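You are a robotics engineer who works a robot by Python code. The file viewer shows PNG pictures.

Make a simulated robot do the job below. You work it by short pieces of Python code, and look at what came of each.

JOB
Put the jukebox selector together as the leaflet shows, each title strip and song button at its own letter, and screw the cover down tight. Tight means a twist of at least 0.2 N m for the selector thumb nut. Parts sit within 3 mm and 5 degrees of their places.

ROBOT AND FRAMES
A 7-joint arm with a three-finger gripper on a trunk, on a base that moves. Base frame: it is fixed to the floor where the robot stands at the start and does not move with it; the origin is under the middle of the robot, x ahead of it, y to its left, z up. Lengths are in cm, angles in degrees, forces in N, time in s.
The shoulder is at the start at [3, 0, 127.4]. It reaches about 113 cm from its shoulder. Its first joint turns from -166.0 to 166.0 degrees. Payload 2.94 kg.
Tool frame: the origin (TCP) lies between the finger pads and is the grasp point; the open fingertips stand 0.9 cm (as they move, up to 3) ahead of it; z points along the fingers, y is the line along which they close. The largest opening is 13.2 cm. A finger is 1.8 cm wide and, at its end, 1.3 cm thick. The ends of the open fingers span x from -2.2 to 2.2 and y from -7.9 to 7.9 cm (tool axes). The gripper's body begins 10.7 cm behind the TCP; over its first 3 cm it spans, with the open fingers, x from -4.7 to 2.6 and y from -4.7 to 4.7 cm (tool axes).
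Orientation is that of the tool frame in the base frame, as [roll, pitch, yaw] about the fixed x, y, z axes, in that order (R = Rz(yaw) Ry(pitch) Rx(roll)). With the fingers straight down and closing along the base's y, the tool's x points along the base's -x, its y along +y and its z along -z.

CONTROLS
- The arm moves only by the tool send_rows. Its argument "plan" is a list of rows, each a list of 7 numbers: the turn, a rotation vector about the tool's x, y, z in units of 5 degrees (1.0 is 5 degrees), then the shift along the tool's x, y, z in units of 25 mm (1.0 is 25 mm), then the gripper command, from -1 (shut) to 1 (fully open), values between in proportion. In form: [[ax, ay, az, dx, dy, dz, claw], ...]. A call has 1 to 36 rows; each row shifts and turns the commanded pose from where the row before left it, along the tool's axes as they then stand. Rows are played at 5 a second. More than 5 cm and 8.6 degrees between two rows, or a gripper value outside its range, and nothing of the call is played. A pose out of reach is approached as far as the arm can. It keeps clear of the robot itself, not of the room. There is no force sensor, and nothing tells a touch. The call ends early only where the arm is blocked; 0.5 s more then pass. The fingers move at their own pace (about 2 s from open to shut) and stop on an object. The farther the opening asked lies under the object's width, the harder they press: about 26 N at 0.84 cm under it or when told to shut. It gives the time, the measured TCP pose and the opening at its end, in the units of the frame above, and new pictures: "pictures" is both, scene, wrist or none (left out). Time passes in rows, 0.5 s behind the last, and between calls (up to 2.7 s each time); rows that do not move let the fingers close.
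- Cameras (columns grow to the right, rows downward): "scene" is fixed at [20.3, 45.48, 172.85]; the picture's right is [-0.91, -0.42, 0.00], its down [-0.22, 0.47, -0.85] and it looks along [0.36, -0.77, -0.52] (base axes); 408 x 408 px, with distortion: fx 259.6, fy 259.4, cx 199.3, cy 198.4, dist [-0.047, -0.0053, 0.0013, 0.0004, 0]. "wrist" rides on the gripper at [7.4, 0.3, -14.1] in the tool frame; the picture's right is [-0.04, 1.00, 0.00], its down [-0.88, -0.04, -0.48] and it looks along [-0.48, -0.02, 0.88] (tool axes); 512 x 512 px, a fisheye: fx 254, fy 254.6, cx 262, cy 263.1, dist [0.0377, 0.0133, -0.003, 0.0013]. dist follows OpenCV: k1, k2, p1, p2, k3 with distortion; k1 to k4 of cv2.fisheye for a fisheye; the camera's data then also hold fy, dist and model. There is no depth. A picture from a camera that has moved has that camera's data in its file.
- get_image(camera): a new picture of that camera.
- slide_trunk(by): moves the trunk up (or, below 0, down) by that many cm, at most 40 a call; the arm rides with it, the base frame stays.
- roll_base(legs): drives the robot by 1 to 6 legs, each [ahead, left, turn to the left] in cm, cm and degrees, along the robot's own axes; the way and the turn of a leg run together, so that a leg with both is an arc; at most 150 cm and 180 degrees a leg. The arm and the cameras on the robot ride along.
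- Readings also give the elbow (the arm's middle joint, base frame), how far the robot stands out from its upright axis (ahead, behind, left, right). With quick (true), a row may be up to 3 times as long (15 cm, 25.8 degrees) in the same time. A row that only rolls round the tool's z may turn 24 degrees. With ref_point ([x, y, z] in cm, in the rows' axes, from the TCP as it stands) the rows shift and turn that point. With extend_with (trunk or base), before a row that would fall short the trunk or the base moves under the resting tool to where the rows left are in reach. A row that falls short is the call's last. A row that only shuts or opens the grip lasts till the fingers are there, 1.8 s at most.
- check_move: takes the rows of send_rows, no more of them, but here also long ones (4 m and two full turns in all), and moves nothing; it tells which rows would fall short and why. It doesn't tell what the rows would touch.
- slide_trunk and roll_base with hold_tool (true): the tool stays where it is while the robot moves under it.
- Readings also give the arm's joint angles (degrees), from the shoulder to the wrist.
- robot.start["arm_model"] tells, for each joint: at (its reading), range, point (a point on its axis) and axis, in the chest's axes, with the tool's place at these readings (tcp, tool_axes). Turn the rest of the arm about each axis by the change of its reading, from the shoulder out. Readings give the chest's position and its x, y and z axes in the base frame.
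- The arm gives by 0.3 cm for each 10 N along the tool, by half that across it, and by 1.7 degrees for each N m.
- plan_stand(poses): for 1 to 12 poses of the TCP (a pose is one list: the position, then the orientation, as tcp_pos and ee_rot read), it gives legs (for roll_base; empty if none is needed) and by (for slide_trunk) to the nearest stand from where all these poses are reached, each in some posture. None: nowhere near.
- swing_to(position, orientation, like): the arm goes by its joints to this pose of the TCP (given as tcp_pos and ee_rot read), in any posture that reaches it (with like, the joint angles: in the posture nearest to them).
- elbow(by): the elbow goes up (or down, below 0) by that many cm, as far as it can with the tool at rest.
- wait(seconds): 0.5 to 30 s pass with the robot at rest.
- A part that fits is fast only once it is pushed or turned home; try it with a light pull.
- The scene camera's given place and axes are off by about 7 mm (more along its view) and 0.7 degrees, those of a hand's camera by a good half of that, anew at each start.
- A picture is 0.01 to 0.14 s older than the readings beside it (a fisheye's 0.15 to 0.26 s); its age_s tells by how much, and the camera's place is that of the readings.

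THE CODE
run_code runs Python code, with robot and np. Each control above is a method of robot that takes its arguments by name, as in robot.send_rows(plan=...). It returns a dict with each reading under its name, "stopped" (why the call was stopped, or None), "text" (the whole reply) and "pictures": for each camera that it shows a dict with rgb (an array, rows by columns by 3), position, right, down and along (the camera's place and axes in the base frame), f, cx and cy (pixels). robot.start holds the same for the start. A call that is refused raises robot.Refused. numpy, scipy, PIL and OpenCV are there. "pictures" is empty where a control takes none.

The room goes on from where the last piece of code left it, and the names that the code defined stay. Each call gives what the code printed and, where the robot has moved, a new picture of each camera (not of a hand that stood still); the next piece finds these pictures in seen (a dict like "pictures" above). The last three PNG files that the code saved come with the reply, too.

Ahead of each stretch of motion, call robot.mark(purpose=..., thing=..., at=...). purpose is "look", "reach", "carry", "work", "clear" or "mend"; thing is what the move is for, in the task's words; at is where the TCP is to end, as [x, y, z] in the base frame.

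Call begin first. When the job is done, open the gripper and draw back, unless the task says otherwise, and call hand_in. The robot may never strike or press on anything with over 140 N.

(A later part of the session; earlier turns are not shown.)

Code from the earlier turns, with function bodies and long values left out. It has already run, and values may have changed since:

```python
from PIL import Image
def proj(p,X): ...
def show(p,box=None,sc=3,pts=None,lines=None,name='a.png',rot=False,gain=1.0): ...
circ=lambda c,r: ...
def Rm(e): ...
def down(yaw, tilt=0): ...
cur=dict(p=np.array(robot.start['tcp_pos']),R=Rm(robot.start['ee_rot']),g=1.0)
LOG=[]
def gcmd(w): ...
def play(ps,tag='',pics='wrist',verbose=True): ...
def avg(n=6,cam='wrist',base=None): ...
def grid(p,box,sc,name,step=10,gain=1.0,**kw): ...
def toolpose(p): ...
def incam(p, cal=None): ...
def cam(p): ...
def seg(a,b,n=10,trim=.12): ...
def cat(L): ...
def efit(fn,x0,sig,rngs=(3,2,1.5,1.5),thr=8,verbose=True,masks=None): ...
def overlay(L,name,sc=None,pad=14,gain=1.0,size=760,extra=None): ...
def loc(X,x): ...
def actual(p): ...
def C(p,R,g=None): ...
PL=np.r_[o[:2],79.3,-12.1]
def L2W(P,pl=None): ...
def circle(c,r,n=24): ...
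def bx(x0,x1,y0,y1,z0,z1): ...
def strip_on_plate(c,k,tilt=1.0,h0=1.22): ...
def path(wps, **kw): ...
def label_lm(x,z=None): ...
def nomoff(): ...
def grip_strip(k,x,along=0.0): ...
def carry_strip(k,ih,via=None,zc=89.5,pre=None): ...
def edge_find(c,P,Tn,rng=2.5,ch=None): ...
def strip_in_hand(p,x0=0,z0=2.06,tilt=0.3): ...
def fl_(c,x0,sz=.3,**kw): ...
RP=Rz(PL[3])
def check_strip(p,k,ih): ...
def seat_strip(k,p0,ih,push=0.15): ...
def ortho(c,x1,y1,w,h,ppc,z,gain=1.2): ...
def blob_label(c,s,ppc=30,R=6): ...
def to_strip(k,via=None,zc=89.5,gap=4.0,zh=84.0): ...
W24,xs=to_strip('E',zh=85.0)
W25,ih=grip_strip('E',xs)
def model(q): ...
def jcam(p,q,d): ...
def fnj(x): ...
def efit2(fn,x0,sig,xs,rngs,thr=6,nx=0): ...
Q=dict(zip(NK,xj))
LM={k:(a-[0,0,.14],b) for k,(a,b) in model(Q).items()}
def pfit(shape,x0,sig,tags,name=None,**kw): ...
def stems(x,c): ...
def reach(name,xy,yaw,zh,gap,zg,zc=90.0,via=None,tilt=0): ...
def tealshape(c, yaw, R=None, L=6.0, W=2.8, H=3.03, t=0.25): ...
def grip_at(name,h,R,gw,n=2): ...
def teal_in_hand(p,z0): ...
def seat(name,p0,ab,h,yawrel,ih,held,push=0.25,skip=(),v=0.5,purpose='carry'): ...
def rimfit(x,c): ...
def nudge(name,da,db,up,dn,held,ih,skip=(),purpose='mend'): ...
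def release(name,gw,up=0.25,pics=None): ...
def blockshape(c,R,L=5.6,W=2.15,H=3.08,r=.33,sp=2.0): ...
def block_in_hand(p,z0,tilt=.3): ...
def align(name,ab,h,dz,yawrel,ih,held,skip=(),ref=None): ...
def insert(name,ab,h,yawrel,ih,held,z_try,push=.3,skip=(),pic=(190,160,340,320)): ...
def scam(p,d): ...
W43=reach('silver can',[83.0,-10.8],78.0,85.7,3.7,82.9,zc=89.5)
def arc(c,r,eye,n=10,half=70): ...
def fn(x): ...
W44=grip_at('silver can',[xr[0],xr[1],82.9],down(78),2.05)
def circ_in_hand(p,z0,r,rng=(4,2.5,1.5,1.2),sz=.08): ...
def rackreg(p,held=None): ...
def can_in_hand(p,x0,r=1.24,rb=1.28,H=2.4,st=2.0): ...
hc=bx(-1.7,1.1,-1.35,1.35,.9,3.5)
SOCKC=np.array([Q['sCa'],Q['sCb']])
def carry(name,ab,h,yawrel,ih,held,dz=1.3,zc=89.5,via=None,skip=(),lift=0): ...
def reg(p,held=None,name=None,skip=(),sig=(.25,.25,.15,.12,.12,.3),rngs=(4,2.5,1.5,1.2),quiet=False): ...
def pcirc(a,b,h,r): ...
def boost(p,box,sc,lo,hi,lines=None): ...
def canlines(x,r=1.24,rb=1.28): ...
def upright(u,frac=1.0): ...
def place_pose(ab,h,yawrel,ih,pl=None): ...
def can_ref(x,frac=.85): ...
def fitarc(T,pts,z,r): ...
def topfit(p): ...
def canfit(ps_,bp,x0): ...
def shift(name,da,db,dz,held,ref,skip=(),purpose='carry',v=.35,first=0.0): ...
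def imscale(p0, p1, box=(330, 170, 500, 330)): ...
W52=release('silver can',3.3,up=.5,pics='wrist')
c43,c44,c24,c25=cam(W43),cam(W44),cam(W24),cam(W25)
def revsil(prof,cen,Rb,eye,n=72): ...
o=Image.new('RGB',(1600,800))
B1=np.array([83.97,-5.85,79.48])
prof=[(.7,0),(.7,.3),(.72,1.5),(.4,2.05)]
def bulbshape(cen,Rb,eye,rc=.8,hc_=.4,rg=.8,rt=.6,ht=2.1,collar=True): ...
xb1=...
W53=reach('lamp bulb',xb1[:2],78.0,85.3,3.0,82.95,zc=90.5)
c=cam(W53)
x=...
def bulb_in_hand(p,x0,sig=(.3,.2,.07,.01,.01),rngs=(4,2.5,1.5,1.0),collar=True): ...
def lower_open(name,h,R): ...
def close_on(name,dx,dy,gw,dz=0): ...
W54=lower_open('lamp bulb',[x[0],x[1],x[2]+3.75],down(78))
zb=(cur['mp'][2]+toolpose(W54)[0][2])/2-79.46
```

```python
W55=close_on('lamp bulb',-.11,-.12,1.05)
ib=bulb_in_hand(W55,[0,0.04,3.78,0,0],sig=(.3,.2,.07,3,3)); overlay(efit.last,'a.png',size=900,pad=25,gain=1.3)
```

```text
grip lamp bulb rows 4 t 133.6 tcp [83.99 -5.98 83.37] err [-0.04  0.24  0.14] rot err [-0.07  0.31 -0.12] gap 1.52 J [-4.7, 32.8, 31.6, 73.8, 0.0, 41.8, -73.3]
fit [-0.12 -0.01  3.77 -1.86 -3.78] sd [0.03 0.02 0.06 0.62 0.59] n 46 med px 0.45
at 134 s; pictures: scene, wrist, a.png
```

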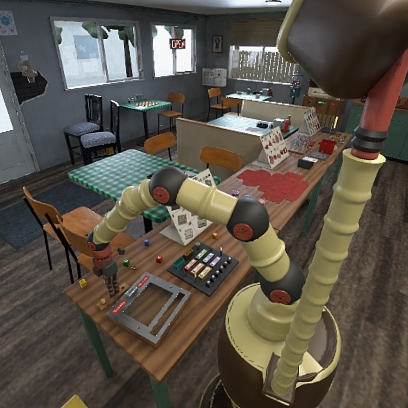

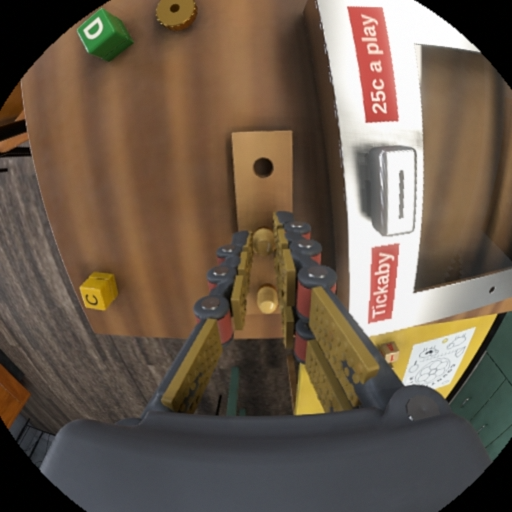

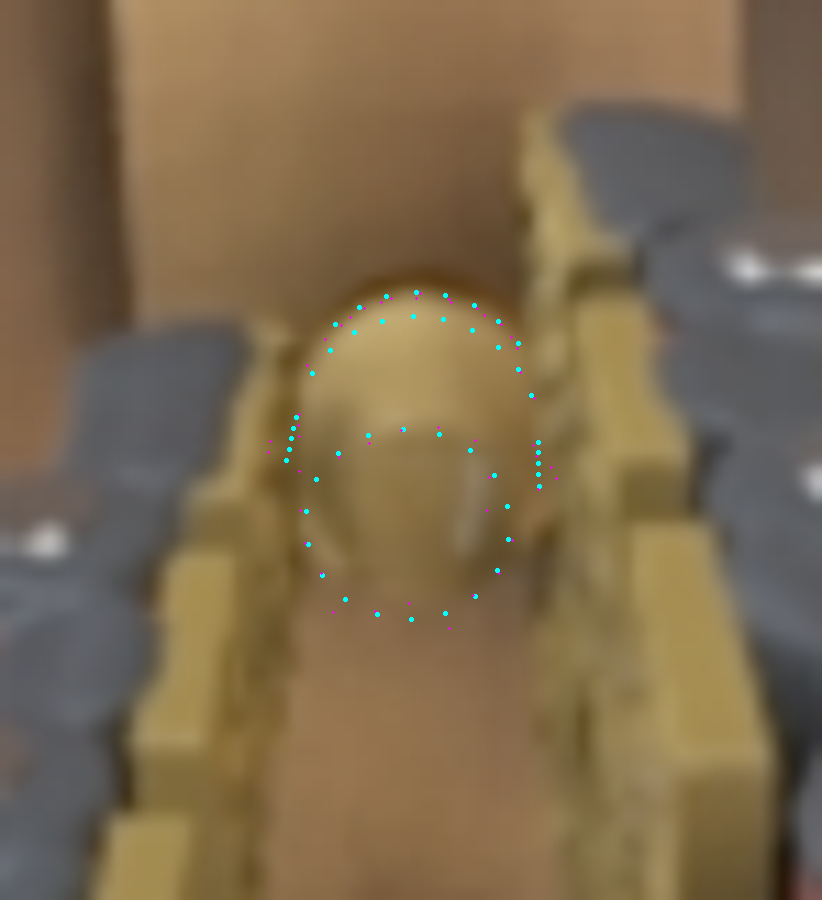

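```python
SOCKR=np.array([Q['sRa'],Q['sRb']]); SOCKL=np.array([3.07,10.52]); hbulb=bx(-.9,.9,-.85,.85,1.5,3.9)
LM.pop('sockC')
ih=np.array([0,0,3.78,0])
W56=carry('lamp bulb',SOCKR,.77,90,ih,hbulb,dz=1.45,zc=91.0,skip=('sockR',),lift=1.2)
ib=bulb_in_hand(W56,[0,0.0,3.78,0,0],sig=(.15,.1,.05,2,2),rngs=(1.5,1.2,1.0),collar=False)
def bulblines(x):
    R=Rm([x[3],x[4],0]); return [(circ([0,0,-z],r)@R.T+x[:3],c) for r,z,c in ((.79,0,'cyan'),(.79,.52,'blue'),(.61,2.16,'red'))]
def bulbpic(p,ib,S,box=(242,212,284,266)):
    o=Image.new('RGB',(1700,720)); o.paste(boost(p,box,13,15,190),(0,0)); o.paste(boost(incam(p),box,13,15,190,bulblines(ib)),(560,0)); o.paste(boost(cam(p),box,13,15,130,[(pcirc(*S,0,.84),'cyan'),(pcirc(*S,.77,.84),'lime'),(pcirc(*S,.77,.43),'lime')]),(1120,0)); o.save('b.png')
bulbpic(W56,ib,SOCKR)
```

```text
low lamp bulb rows 21 t 138.9 tcp [ 56.42 -49.21  85.35] err [-0.19  0.31  0.21] rot err [-0.04  0.31  0.1 ] gap 1.52 J [45.4, 16.5, 38.4, 92.0, -0.2, 33.0, -123.2]
fit [-0.06 -0.2  -0.05 -0.24 -0.03 -0.03] sd [0.02 0.01 0.02 0.06 0.07 0.06] n 136 med px 0.18
tcp in plate [  2.99 -10.61   5.81] yaw 89.88 tilt [0.05 0.09]
part in plate [  2.99 -10.61   2.03] goal [  3.05 -10.5 ] 0.77
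fit [0.08 0.02 3.79 0.21 0.78] sd [0.03 0.02 0.05 0.71 0.67] n 38 med px 0.29
at 139 s; pictures: scene, wrist, a.png, b.png
```

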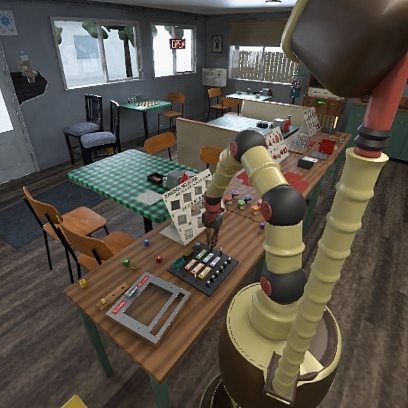

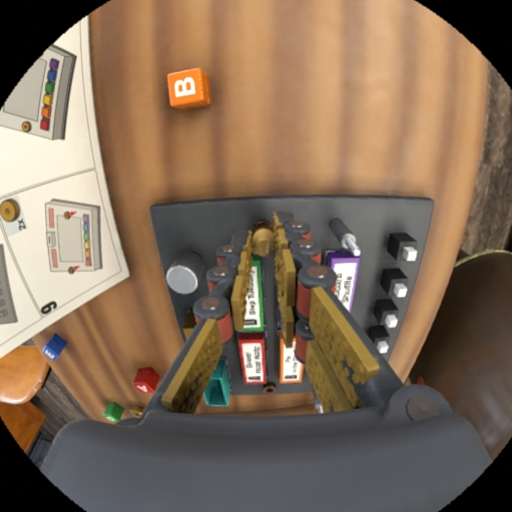

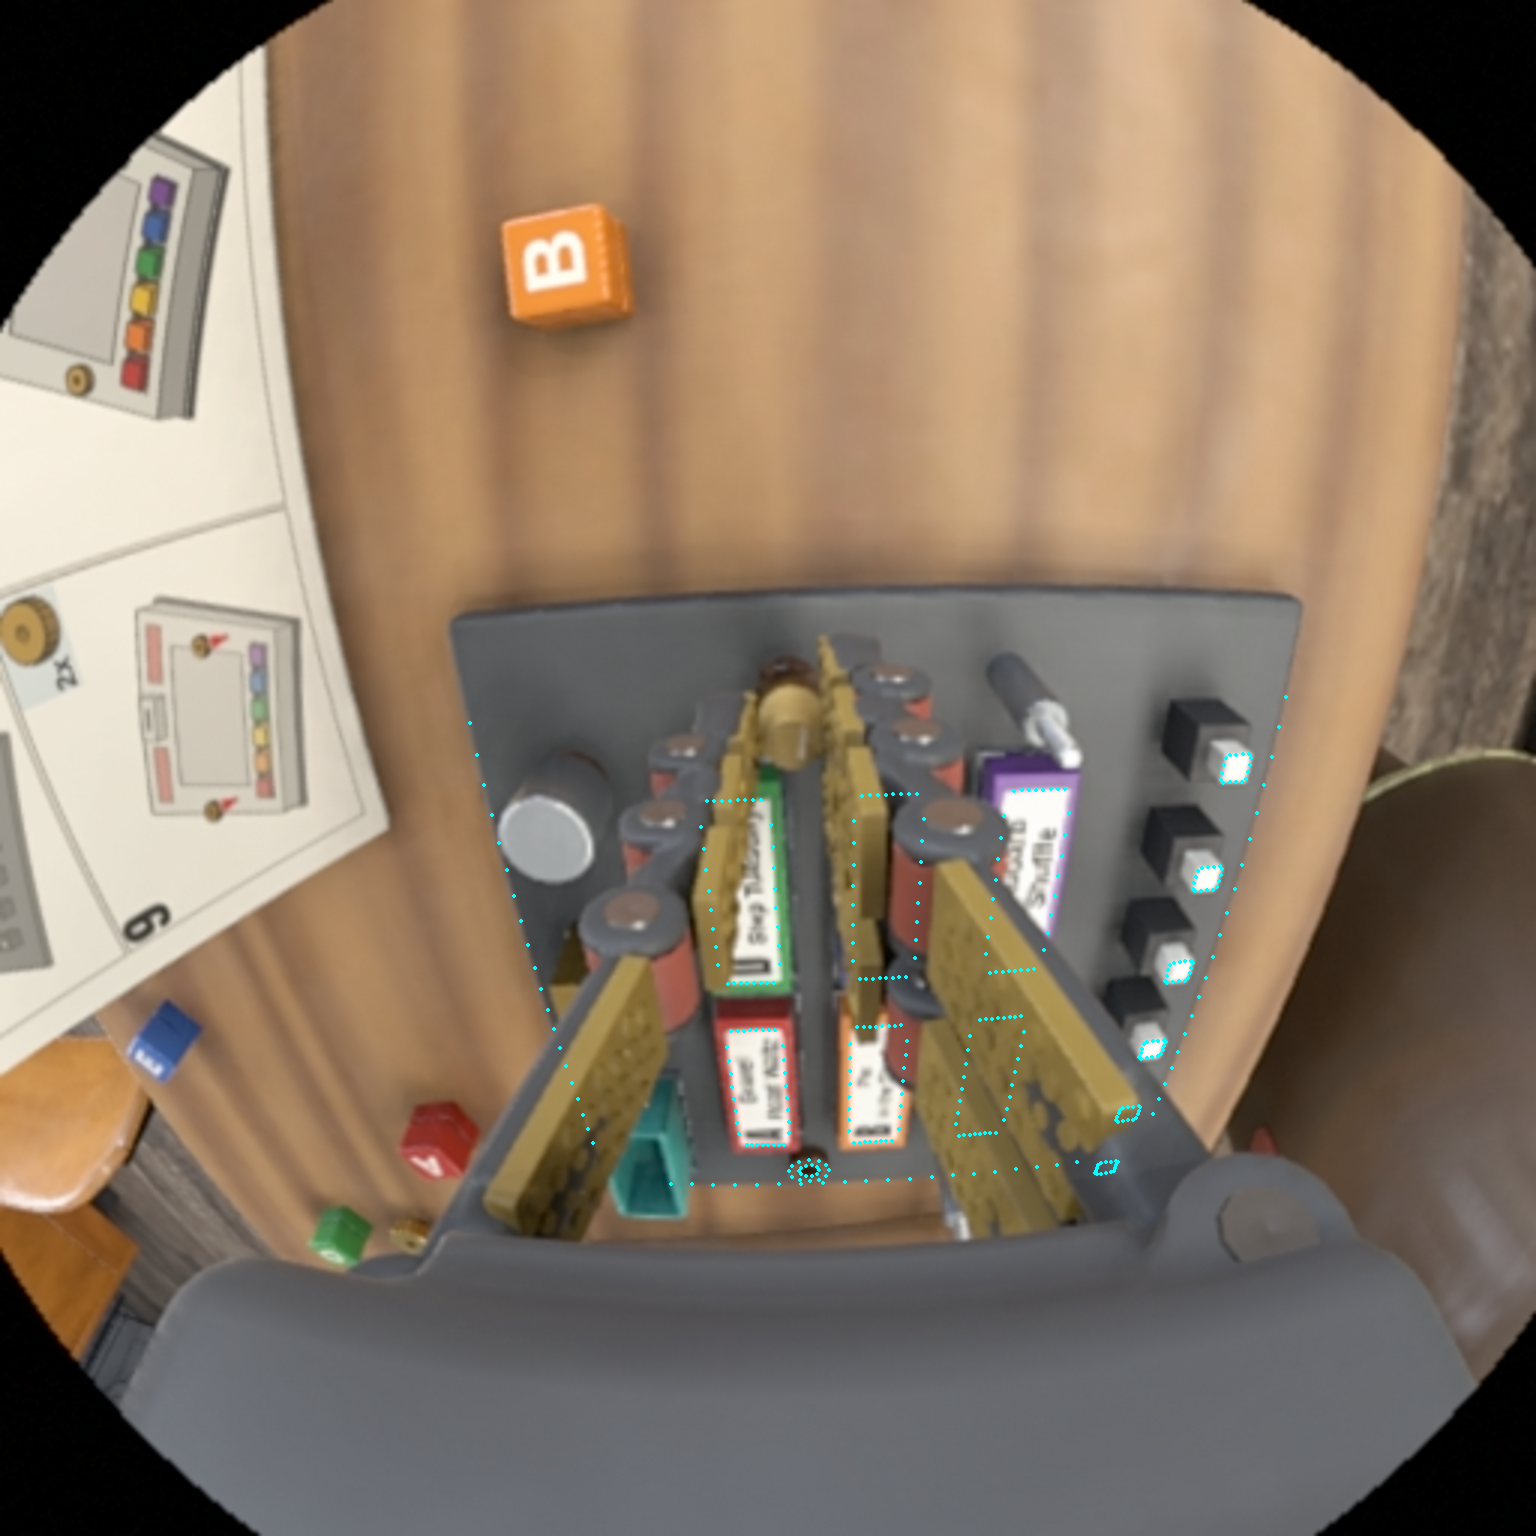

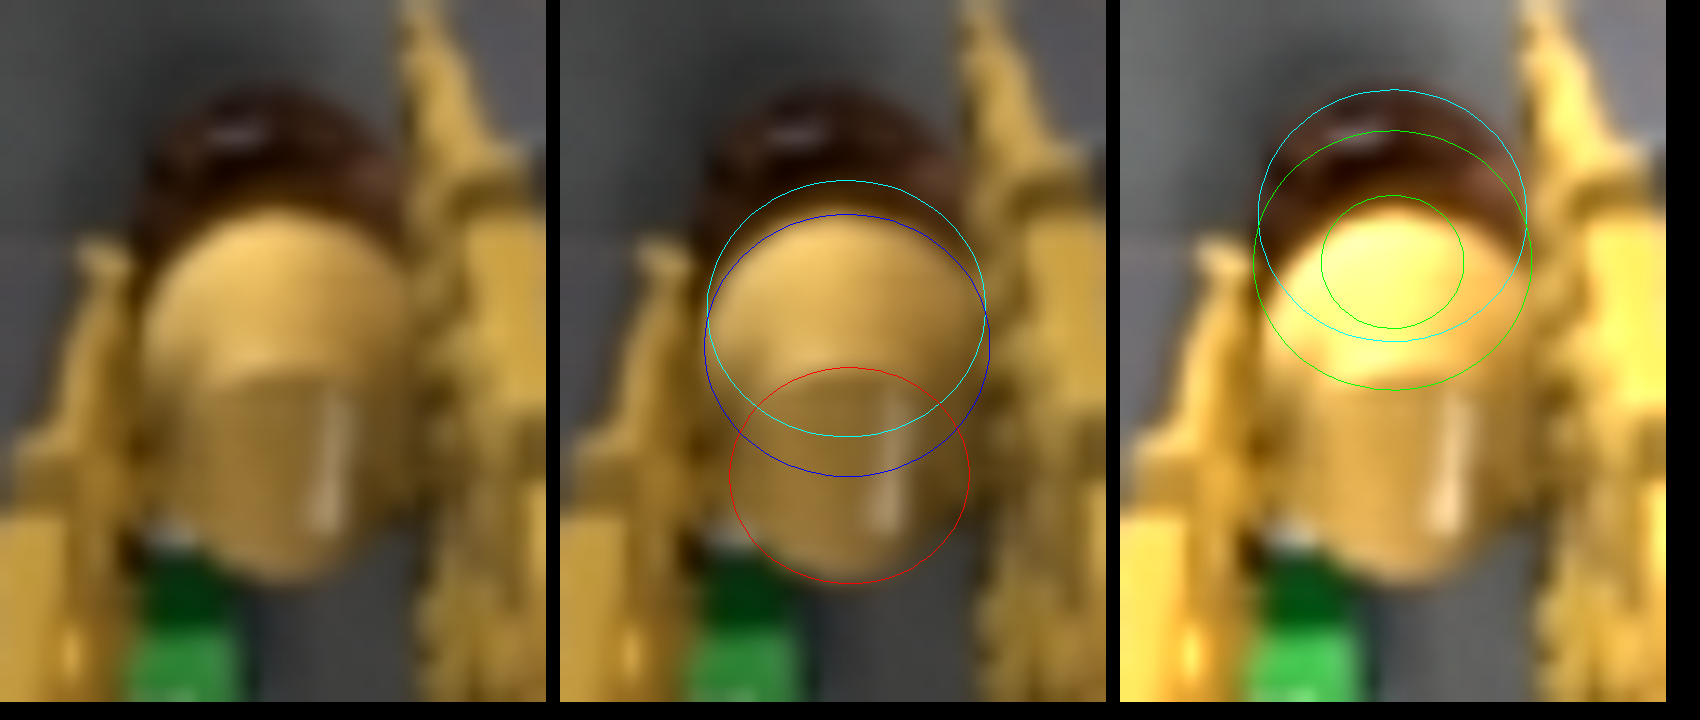

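```python
def peg_in(name,p,S,ref,held,skip,h_seat,peg=.8,push=.3,pic=None):
    t,R=actual(p); q=loc(t+R@ref,PL); e=S-q[:2]
    if np.abs(e).max()>.06:
        p,q=shift(name,e[0],e[1],min(0,h_seat+peg+.12-q[2]),held,ref,skip,v=.5,first=min(0,h_seat+peg+.12-q[2])); e=S-q[:2]
    if np.abs(e).max()>.16: print('not centred'); return p,q
    p,q=shift(name,e[0]*.8,e[1]*.8,h_seat+peg-.4-q[2],held,ref,skip,v=.3)
    return p,q
refb=np.array([.06,0,3.78])
W57,q=peg_in('lamp bulb',W56,SOCKR,refb,hbulb,('sockR',),.77)
ib=bulb_in_hand(W57,ib,sig=(.15,.1,.1,2,2),rngs=(1.5,1.2,1.0),collar=False); bulbpic(W57,ib,SOCKR)
```

```text
shift lamp bulb rows 2 t 139.3 tcp [ 56.56 -49.11  84.96] err [-0.15  0.26  0.16] rot err [-0.04  0.31  0.1 ] gap 1.52 J [45.2, 16.8, 38.5, 92.0, -0.2, 32.8, -123.0]
fit [-0.11 -0.13  0.11 -0.1  -0.07  0.  ] sd [0.02 0.01 0.02 0.06 0.07 0.06] n 138 med px 0.2
tcp in plate [  3.01 -10.44   5.74] yaw 89.85 tilt [0.13 0.03]
ref in plate [  3.   -10.5    1.96] lag [ 0.05 -0.   -0.27]
shift lamp bulb rows 5 t 140.8 tcp [ 56.46 -49.39  84.63] err [-0.29 -0.02  0.62] rot err [-0.13  0.34  0.1 ] gap 1.52 J [45.2, 17.5, 38.6, 91.4, -0.4, 32.4, -122.9]
fit [ 0.02  0.08  0.28 -0.02 -0.01 -0.02] sd [0.02 0.01 0.02 0.06 0.07 0.06] n 140 med px 0.16
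tcp in plate [  3.19 -10.51   5.33] yaw 89.87 tilt [0.09 0.21]
ref in plate [  3.19 -10.59   1.55] lag [-0.12  0.1  -0.38]
fit [-0.02  0.14  3.79 -4.85 -3.27] sd [0.03 0.02 0.08 0.67 0.77] n 37 med px 0.26
at 141 s; pictures: scene, wrist, b.png
```

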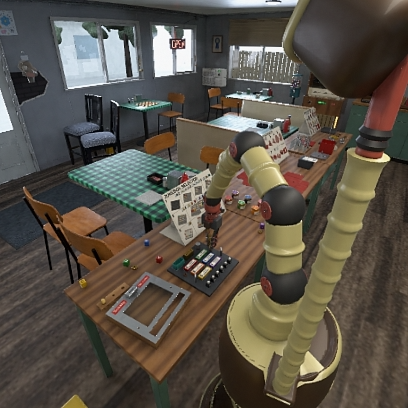

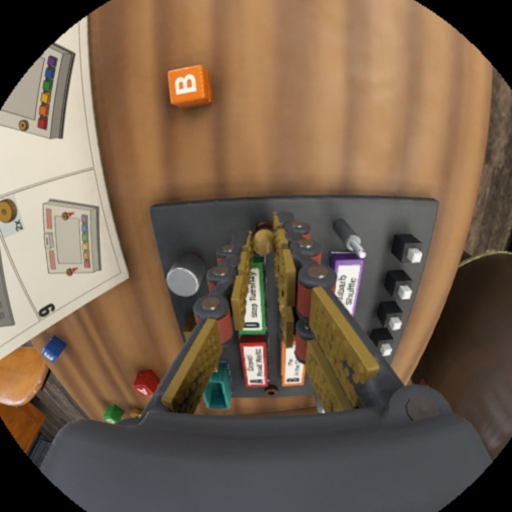

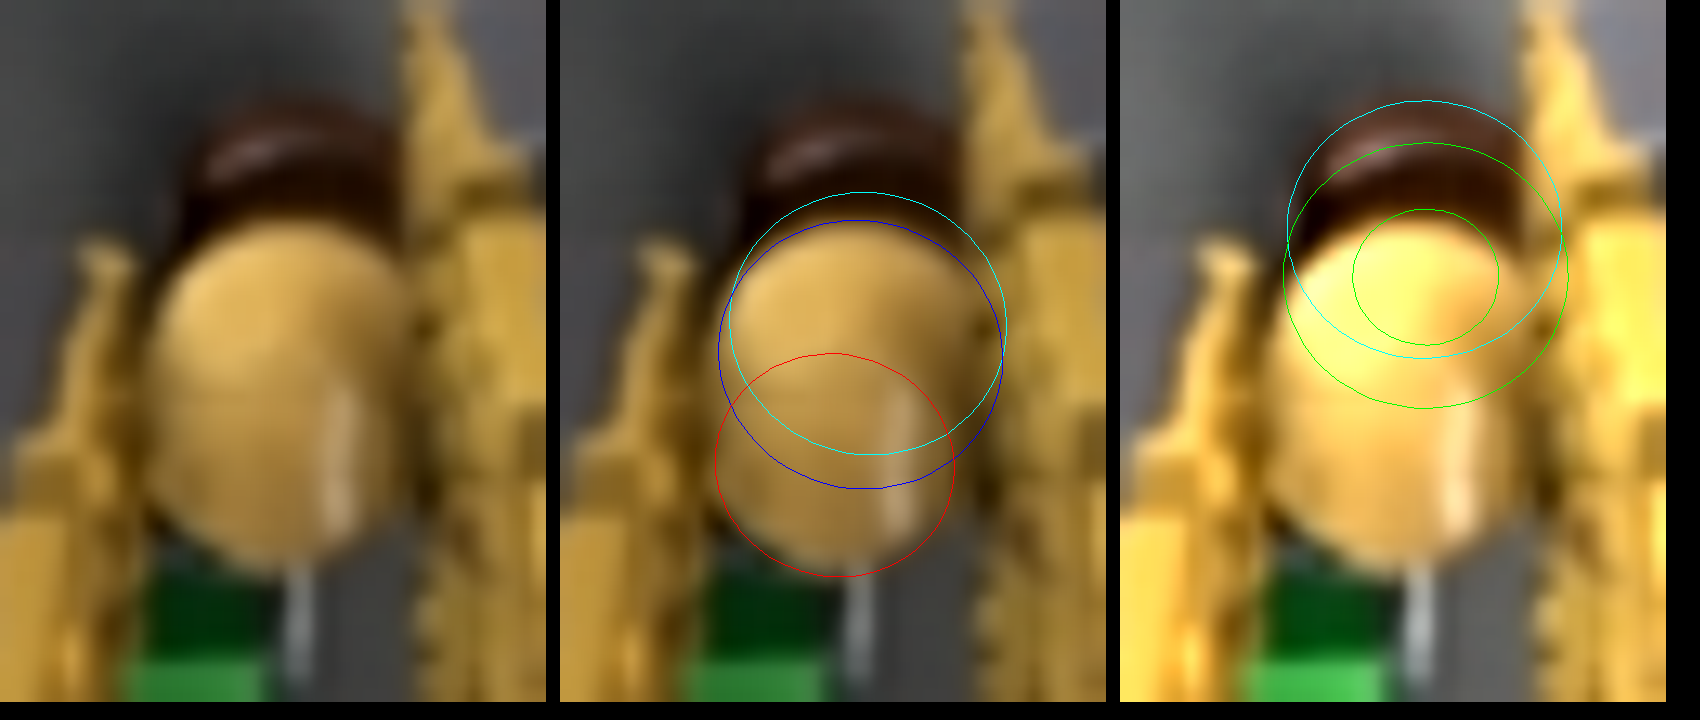

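```python
def btip(ib,peg=.8): return ib[:3]+Rm([ib[3],ib[4],0])[:,2]*peg
tip=btip(ib); print(tip)
robot.mark(purpose='mend',thing='lamp bulb',at=(cur['mp']+[0,0,.2]).tolist())
e=cur['p']+[0,0,.95]; s=RP@[.16,-.1,0]
W58=play([(cur['p']+[0,0,.55],cur['R'],cur['g']),(e,cur['R'],cur['g']),(e+s,cur['R'],cur['g'])],'lift bulb'); avg(8,base=W58); reg(W58,hbulb,skip=('sockR',))
ib=bulb_in_hand(W58,ib,sig=(.15,.1,.05,2,2),rngs=(1.5,1.2,1.0),collar=False); tip=btip(ib); t,R=actual(W58); print('tip',tip,loc(t+R@tip,PL),SOCKR); bulbpic(W58,ib,SOCKR)
```

```text
[-0.06  0.2   4.59]
lift bulb rows 3 t 141.9 tcp [ 56.69 -49.32  85.36] err [-0.2   0.19  0.4 ] rot err [-0.04  0.31  0.1 ] gap 1.49 J [45.2, 16.9, 38.3, 91.7, -0.2, 33.2, -123.0]
fit [-0.02  0.05 -0.06 -0.03 -0.03 -0.09] sd [0.02 0.01 0.02 0.06 0.07 0.06] n 144 med px 0.16
tcp in plate [  3.35 -10.43   5.81] yaw 89.83 tilt [0.16 0.03]
fit [ 0.08  0.06  3.81 -2.67  0.36] sd [0.03 0.02 0.05 0.75 0.72] n 38 med px 0.37
tip [0.09 0.1  4.61] [  3.23 -10.52   1.2 ] [  3.05 -10.5 ]
at 142 s; pictures: scene, wrist, b.png
```

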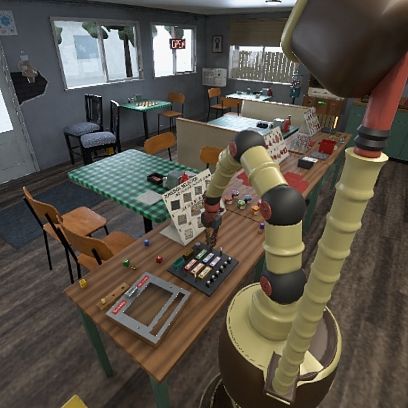

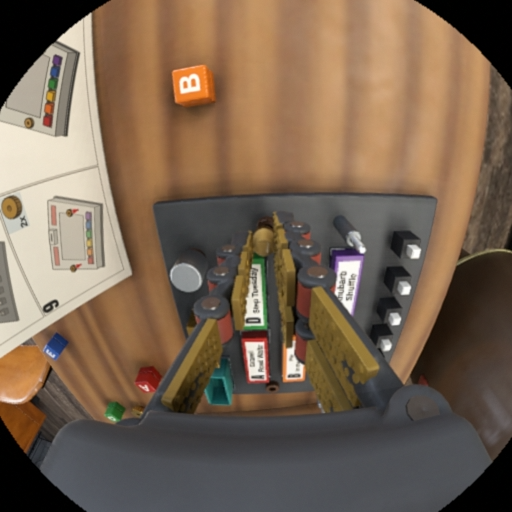

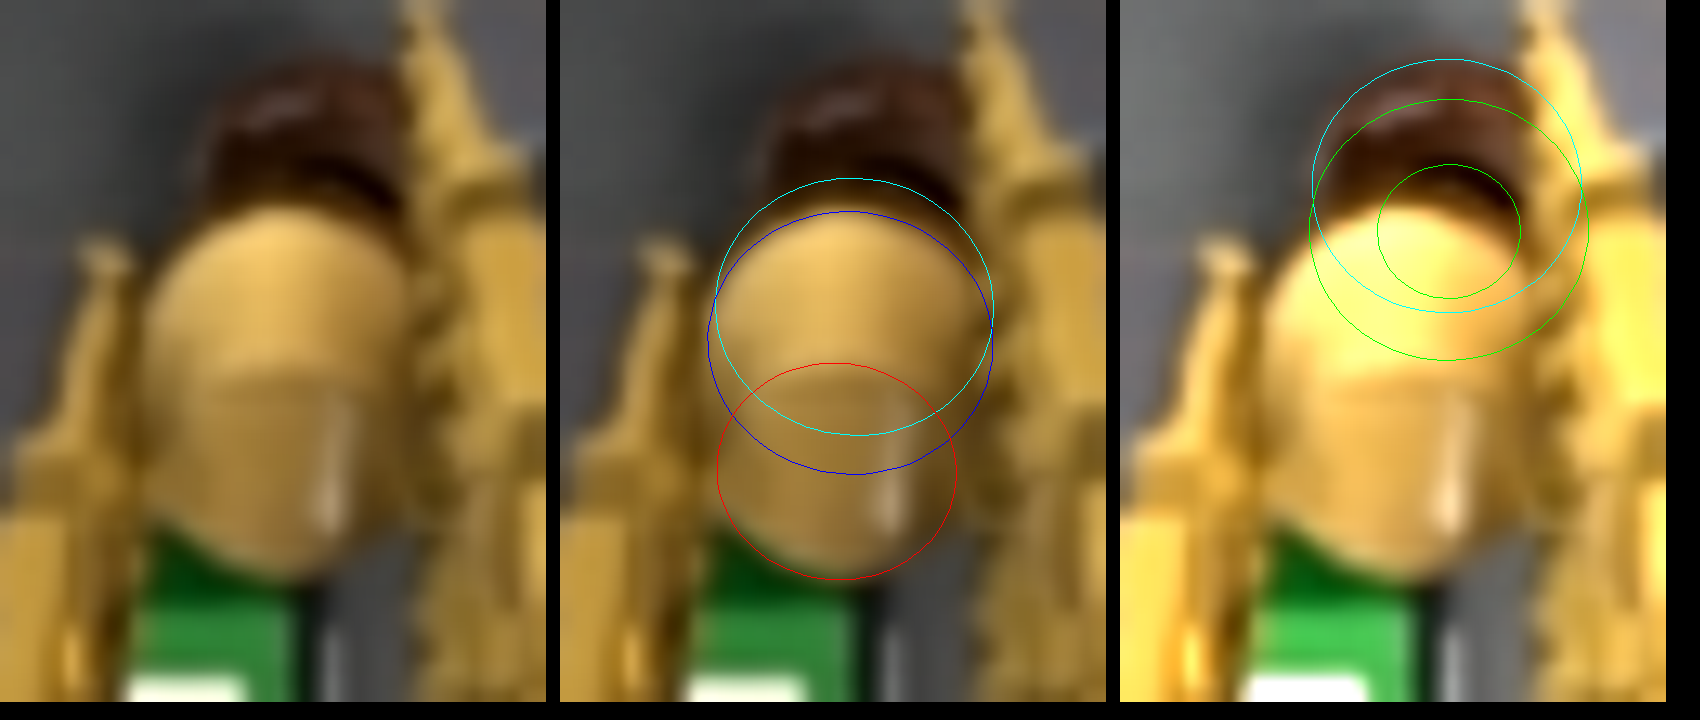

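```python
def zbest(p): return (actual(p)[0][2]+p['tcp'][2]+toolpose(p)[0][2])/3-PL[2]
refb=np.array([.07,0,3.79])
W59,q=shift('lamp bulb',-.32,0,-.35,hbulb,refb,('sockR',),purpose='mend',v=.5,first=-.15); print(zbest(W59)-3.79)
e=SOCKR-q[:2]
if np.abs(e).max()<.13:
    W60,q=shift('lamp bulb',e[0]*.5,e[1]*.5,-.7,hbulb,refb,('sockR',),purpose='mend',v=.25,first=-.2); print(zbest(W60)-3.79)
p=LOG[-1]; ib=bulb_in_hand(p,[.07,0,3.79,0,0],sig=(.15,.1,.1,2,2),rngs=(1.5,1.2,1.0),collar=False); bulbpic(p,ib,SOCKR)
```

```text
shift lamp bulb rows 3 t 142.8 tcp [ 56.39 -49.29  84.98] err [-0.18  0.15  0.37] rot err [-0.04  0.31  0.1 ] gap 1.49 J [45.5, 16.8, 38.6, 91.9, -0.2, 32.7, -123.3]
fit [ 0.06  0.04  0.02 -0.1  -0.05 -0.07] sd [0.02 0.01 0.02 0.06 0.07 0.06] n 135 med px 0.15
tcp in plate [  2.98 -10.44   5.58] yaw 89.85 tilt [0.13 0.05]
ref in plate [  2.97 -10.52   1.79] lag [ 0.05  0.   -0.12]
1.7715075524501236
shift lamp bulb rows 4 t 143.9 tcp [ 56.6  -49.33  84.78] err [-0.02  0.11  0.87] rot err [-0.06  0.22  0.1 ] gap 1.54 J [45.4, 17.3, 38.6, 91.5, -0.2, 32.6, -123.2]
fit [-0.08  0.09 -0.14 -0.06  0.01 -0.07] sd [0.02 0.01 0.02 0.06 0.07 0.06] n 136 med px 0.18
tcp in plate [  3.   -10.48   5.31] yaw 89.86 tilt [0.14 0.11]
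ref in plate [  2.99 -10.56   1.52] lag [ 0.03  0.04 -0.43]
1.5786876135660242
fit [ 0.05  0.11  3.87 -4.06  0.72] sd [0.03 0.02 0.08 0.68 0.69] n 38 med px 0.24
at 144 s; pictures: scene, wrist, b.png
```

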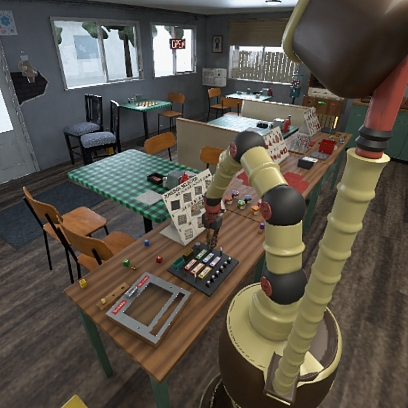

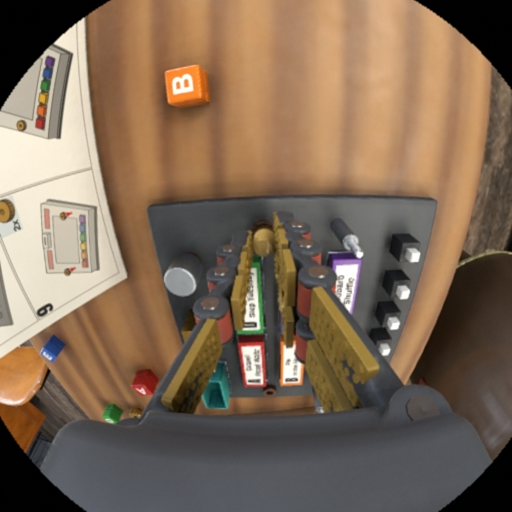

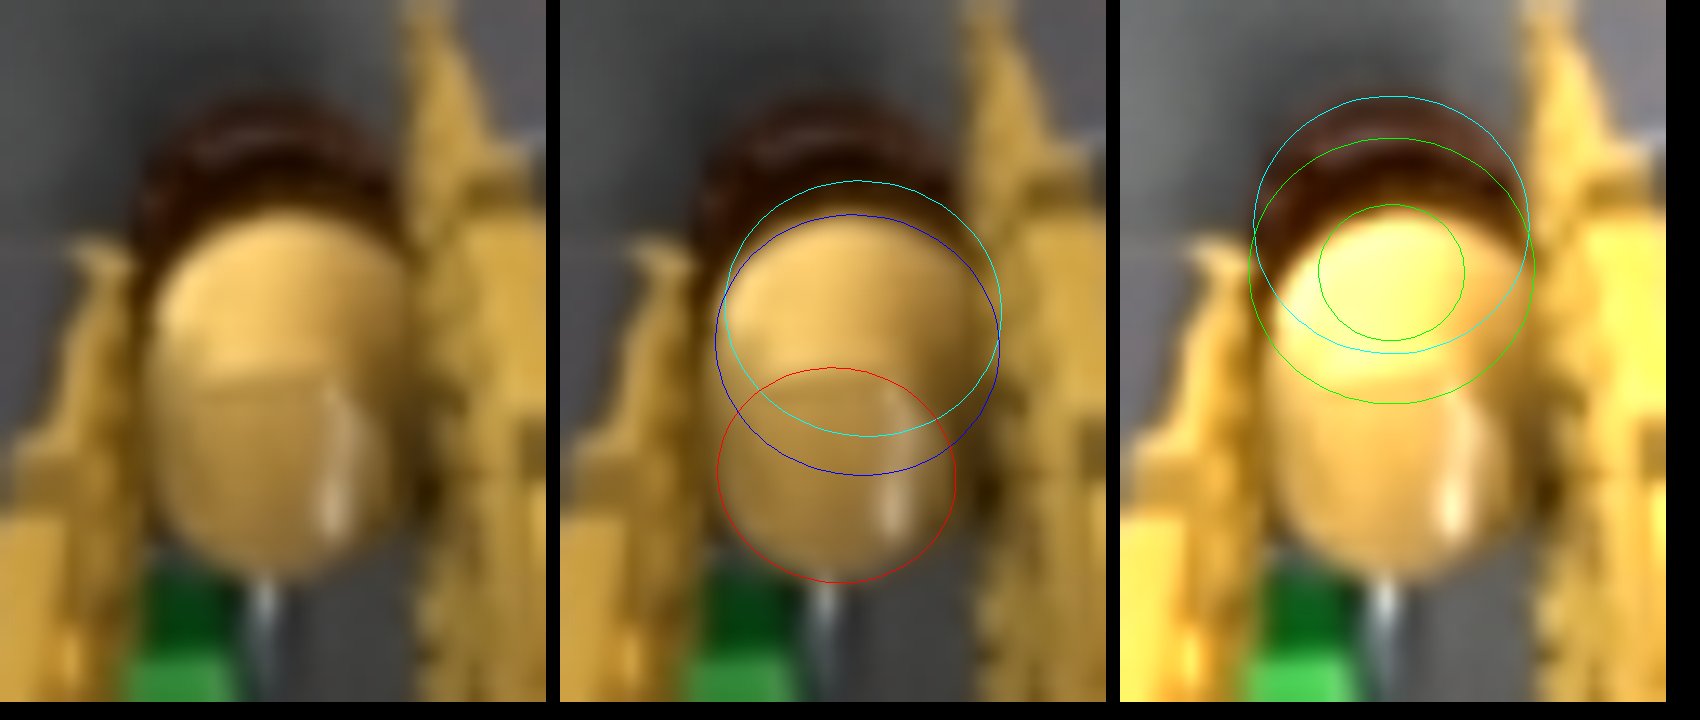

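```python
import inspect
print([ (i,l.get('tag')) if isinstance(l,dict) else (i,type(l)) for i,l in enumerate(LOG)][-14:])
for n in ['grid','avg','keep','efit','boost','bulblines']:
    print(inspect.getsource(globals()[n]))
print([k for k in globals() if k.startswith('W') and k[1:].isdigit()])
bulbpic(W60,ib if 'ib' in globals() else None,SOCKR)
grid(W60,(0,0,512,512),2,'a.png')
```

```text
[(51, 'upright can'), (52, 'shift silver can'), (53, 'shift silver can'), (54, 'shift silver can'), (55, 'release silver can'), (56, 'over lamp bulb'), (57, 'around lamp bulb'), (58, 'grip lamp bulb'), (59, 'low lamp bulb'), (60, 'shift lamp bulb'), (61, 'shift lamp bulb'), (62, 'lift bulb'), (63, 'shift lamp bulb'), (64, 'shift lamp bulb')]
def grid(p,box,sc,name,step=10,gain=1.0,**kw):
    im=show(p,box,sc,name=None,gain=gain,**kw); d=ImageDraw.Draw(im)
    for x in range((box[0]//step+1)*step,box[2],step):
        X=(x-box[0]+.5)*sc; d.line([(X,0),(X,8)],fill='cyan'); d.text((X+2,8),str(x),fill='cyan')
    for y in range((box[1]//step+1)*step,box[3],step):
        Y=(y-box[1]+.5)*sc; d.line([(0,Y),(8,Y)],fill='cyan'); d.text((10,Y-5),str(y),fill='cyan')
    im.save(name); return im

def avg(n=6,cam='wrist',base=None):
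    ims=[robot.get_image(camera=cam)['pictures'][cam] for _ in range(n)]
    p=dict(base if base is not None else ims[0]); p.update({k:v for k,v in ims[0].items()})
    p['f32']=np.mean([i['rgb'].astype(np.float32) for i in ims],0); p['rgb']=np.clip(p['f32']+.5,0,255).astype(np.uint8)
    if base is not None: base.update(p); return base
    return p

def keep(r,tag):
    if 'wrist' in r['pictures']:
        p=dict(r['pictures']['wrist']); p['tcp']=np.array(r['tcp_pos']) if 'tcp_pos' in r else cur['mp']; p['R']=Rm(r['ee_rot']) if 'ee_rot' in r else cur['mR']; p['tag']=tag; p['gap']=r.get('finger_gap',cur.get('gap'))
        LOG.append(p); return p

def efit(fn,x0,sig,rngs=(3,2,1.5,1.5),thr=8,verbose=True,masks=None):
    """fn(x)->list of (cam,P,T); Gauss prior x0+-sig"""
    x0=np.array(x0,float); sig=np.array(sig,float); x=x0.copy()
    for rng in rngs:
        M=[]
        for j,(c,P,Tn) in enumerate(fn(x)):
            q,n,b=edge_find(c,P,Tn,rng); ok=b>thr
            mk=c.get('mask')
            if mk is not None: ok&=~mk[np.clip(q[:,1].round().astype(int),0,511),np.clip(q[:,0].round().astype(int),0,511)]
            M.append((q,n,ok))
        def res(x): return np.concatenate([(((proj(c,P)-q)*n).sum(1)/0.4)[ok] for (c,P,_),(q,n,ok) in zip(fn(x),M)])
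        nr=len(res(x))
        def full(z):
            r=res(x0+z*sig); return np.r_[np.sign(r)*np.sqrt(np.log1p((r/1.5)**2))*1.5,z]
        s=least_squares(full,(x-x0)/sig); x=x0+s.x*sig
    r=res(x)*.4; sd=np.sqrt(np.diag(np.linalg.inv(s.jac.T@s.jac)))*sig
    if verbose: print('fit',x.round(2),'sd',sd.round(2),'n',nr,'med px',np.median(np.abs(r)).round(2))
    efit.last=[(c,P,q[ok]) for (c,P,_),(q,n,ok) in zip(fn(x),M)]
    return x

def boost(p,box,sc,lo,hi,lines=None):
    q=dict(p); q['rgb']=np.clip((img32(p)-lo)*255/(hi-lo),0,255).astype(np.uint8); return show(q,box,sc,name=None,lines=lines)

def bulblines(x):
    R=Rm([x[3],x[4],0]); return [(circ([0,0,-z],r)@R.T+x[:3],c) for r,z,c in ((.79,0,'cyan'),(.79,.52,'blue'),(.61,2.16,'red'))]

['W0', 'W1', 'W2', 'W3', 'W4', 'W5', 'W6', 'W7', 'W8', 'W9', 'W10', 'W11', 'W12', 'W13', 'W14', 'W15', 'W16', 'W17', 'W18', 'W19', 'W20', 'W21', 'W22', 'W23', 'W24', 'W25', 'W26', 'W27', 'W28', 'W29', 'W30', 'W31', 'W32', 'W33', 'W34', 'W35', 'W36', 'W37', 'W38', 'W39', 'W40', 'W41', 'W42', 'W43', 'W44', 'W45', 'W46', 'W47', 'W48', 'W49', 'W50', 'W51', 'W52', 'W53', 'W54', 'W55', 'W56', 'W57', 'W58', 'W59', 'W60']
at 144 s; pictures: b.png, a.png
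```

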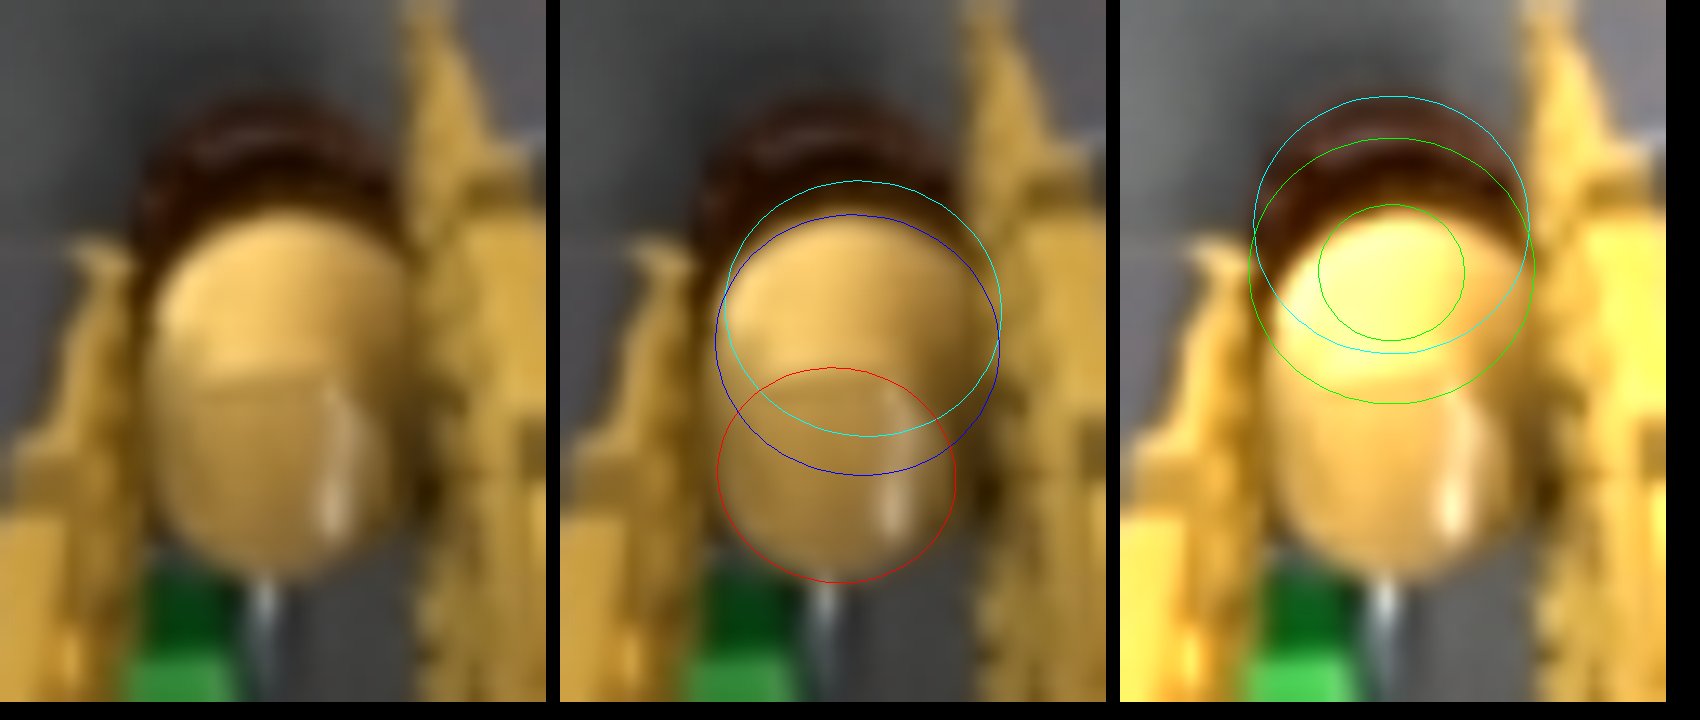

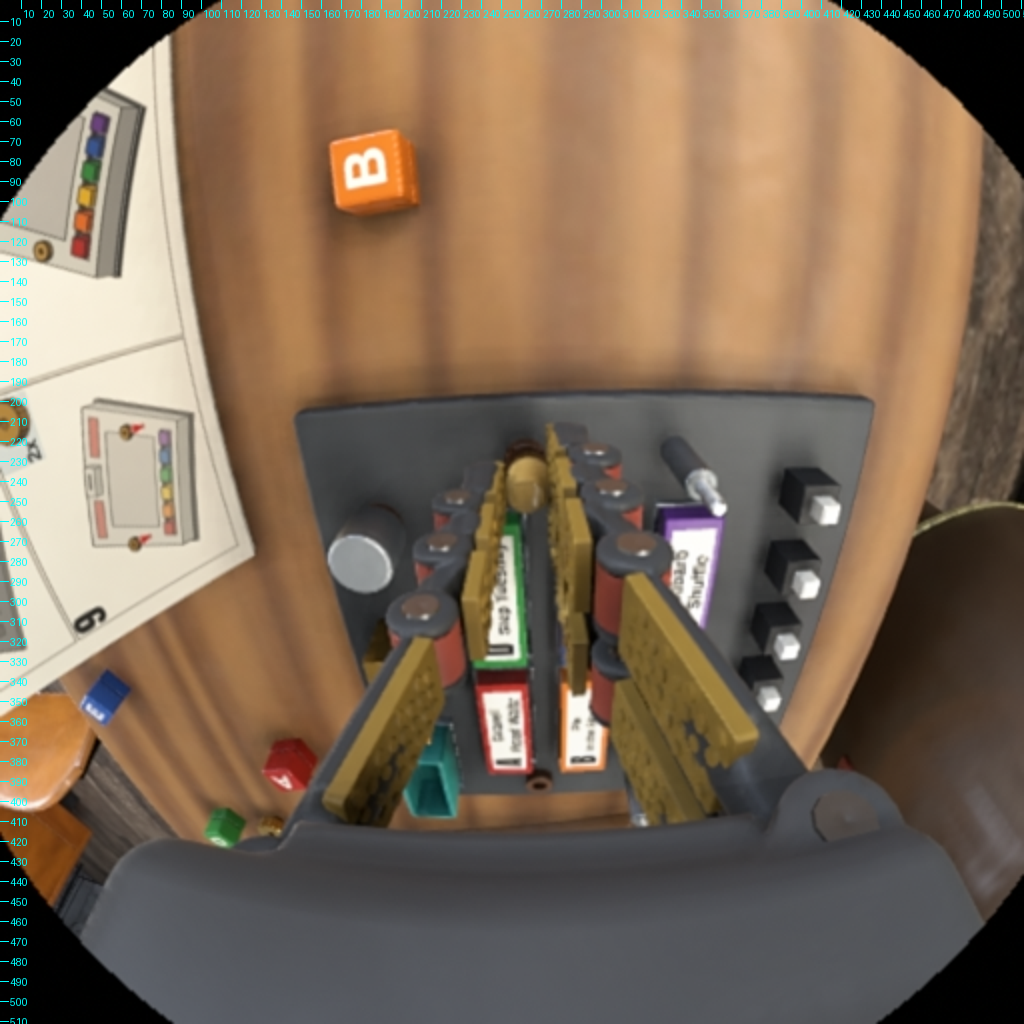

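```python
o=Image.new('RGB',(1710,1420))
box=(242,208,286,266)
for i,(n,p) in enumerate([('W55',W55),('W56',W56),('W57',W57),('W58',W58),('W59',W59),('W60',W60)]):
    t,R=actual(p); print(n,p['tag'],loc(t,PL).round(2),p['gap'],p.get('d'))
    im=boost(cam(p),box,12,10,170,[(pcirc(*SOCKR,.77,.84),'lime')] if i else None)
    o.paste(im,((i%3)*570,(i//3)*710))
o.save('a.png')
```

```text
W55 grip lamp bulb [20.77 37.89  3.97] 1.52 None
W56 low lamp bulb [  2.99 -10.61   5.81] 1.52 [-0.06 -0.2  -0.05 -0.24 -0.03 -0.03]
W57 shift lamp bulb [  3.19 -10.51   5.33] 1.52 [ 0.02  0.08  0.28 -0.02 -0.01 -0.02]
W58 lift bulb [  3.35 -10.43   5.81] 1.49 [-0.02  0.05 -0.06 -0.03 -0.03 -0.09]
W59 shift lamp bulb [  2.98 -10.44   5.58] 1.49 [ 0.06  0.04  0.02 -0.1  -0.05 -0.07]
W60 shift lamp bulb [  3.   -10.48   5.31] 1.54 [-0.08  0.09 -0.14 -0.06  0.01 -0.07]
at 144 s; pictures: a.png
```

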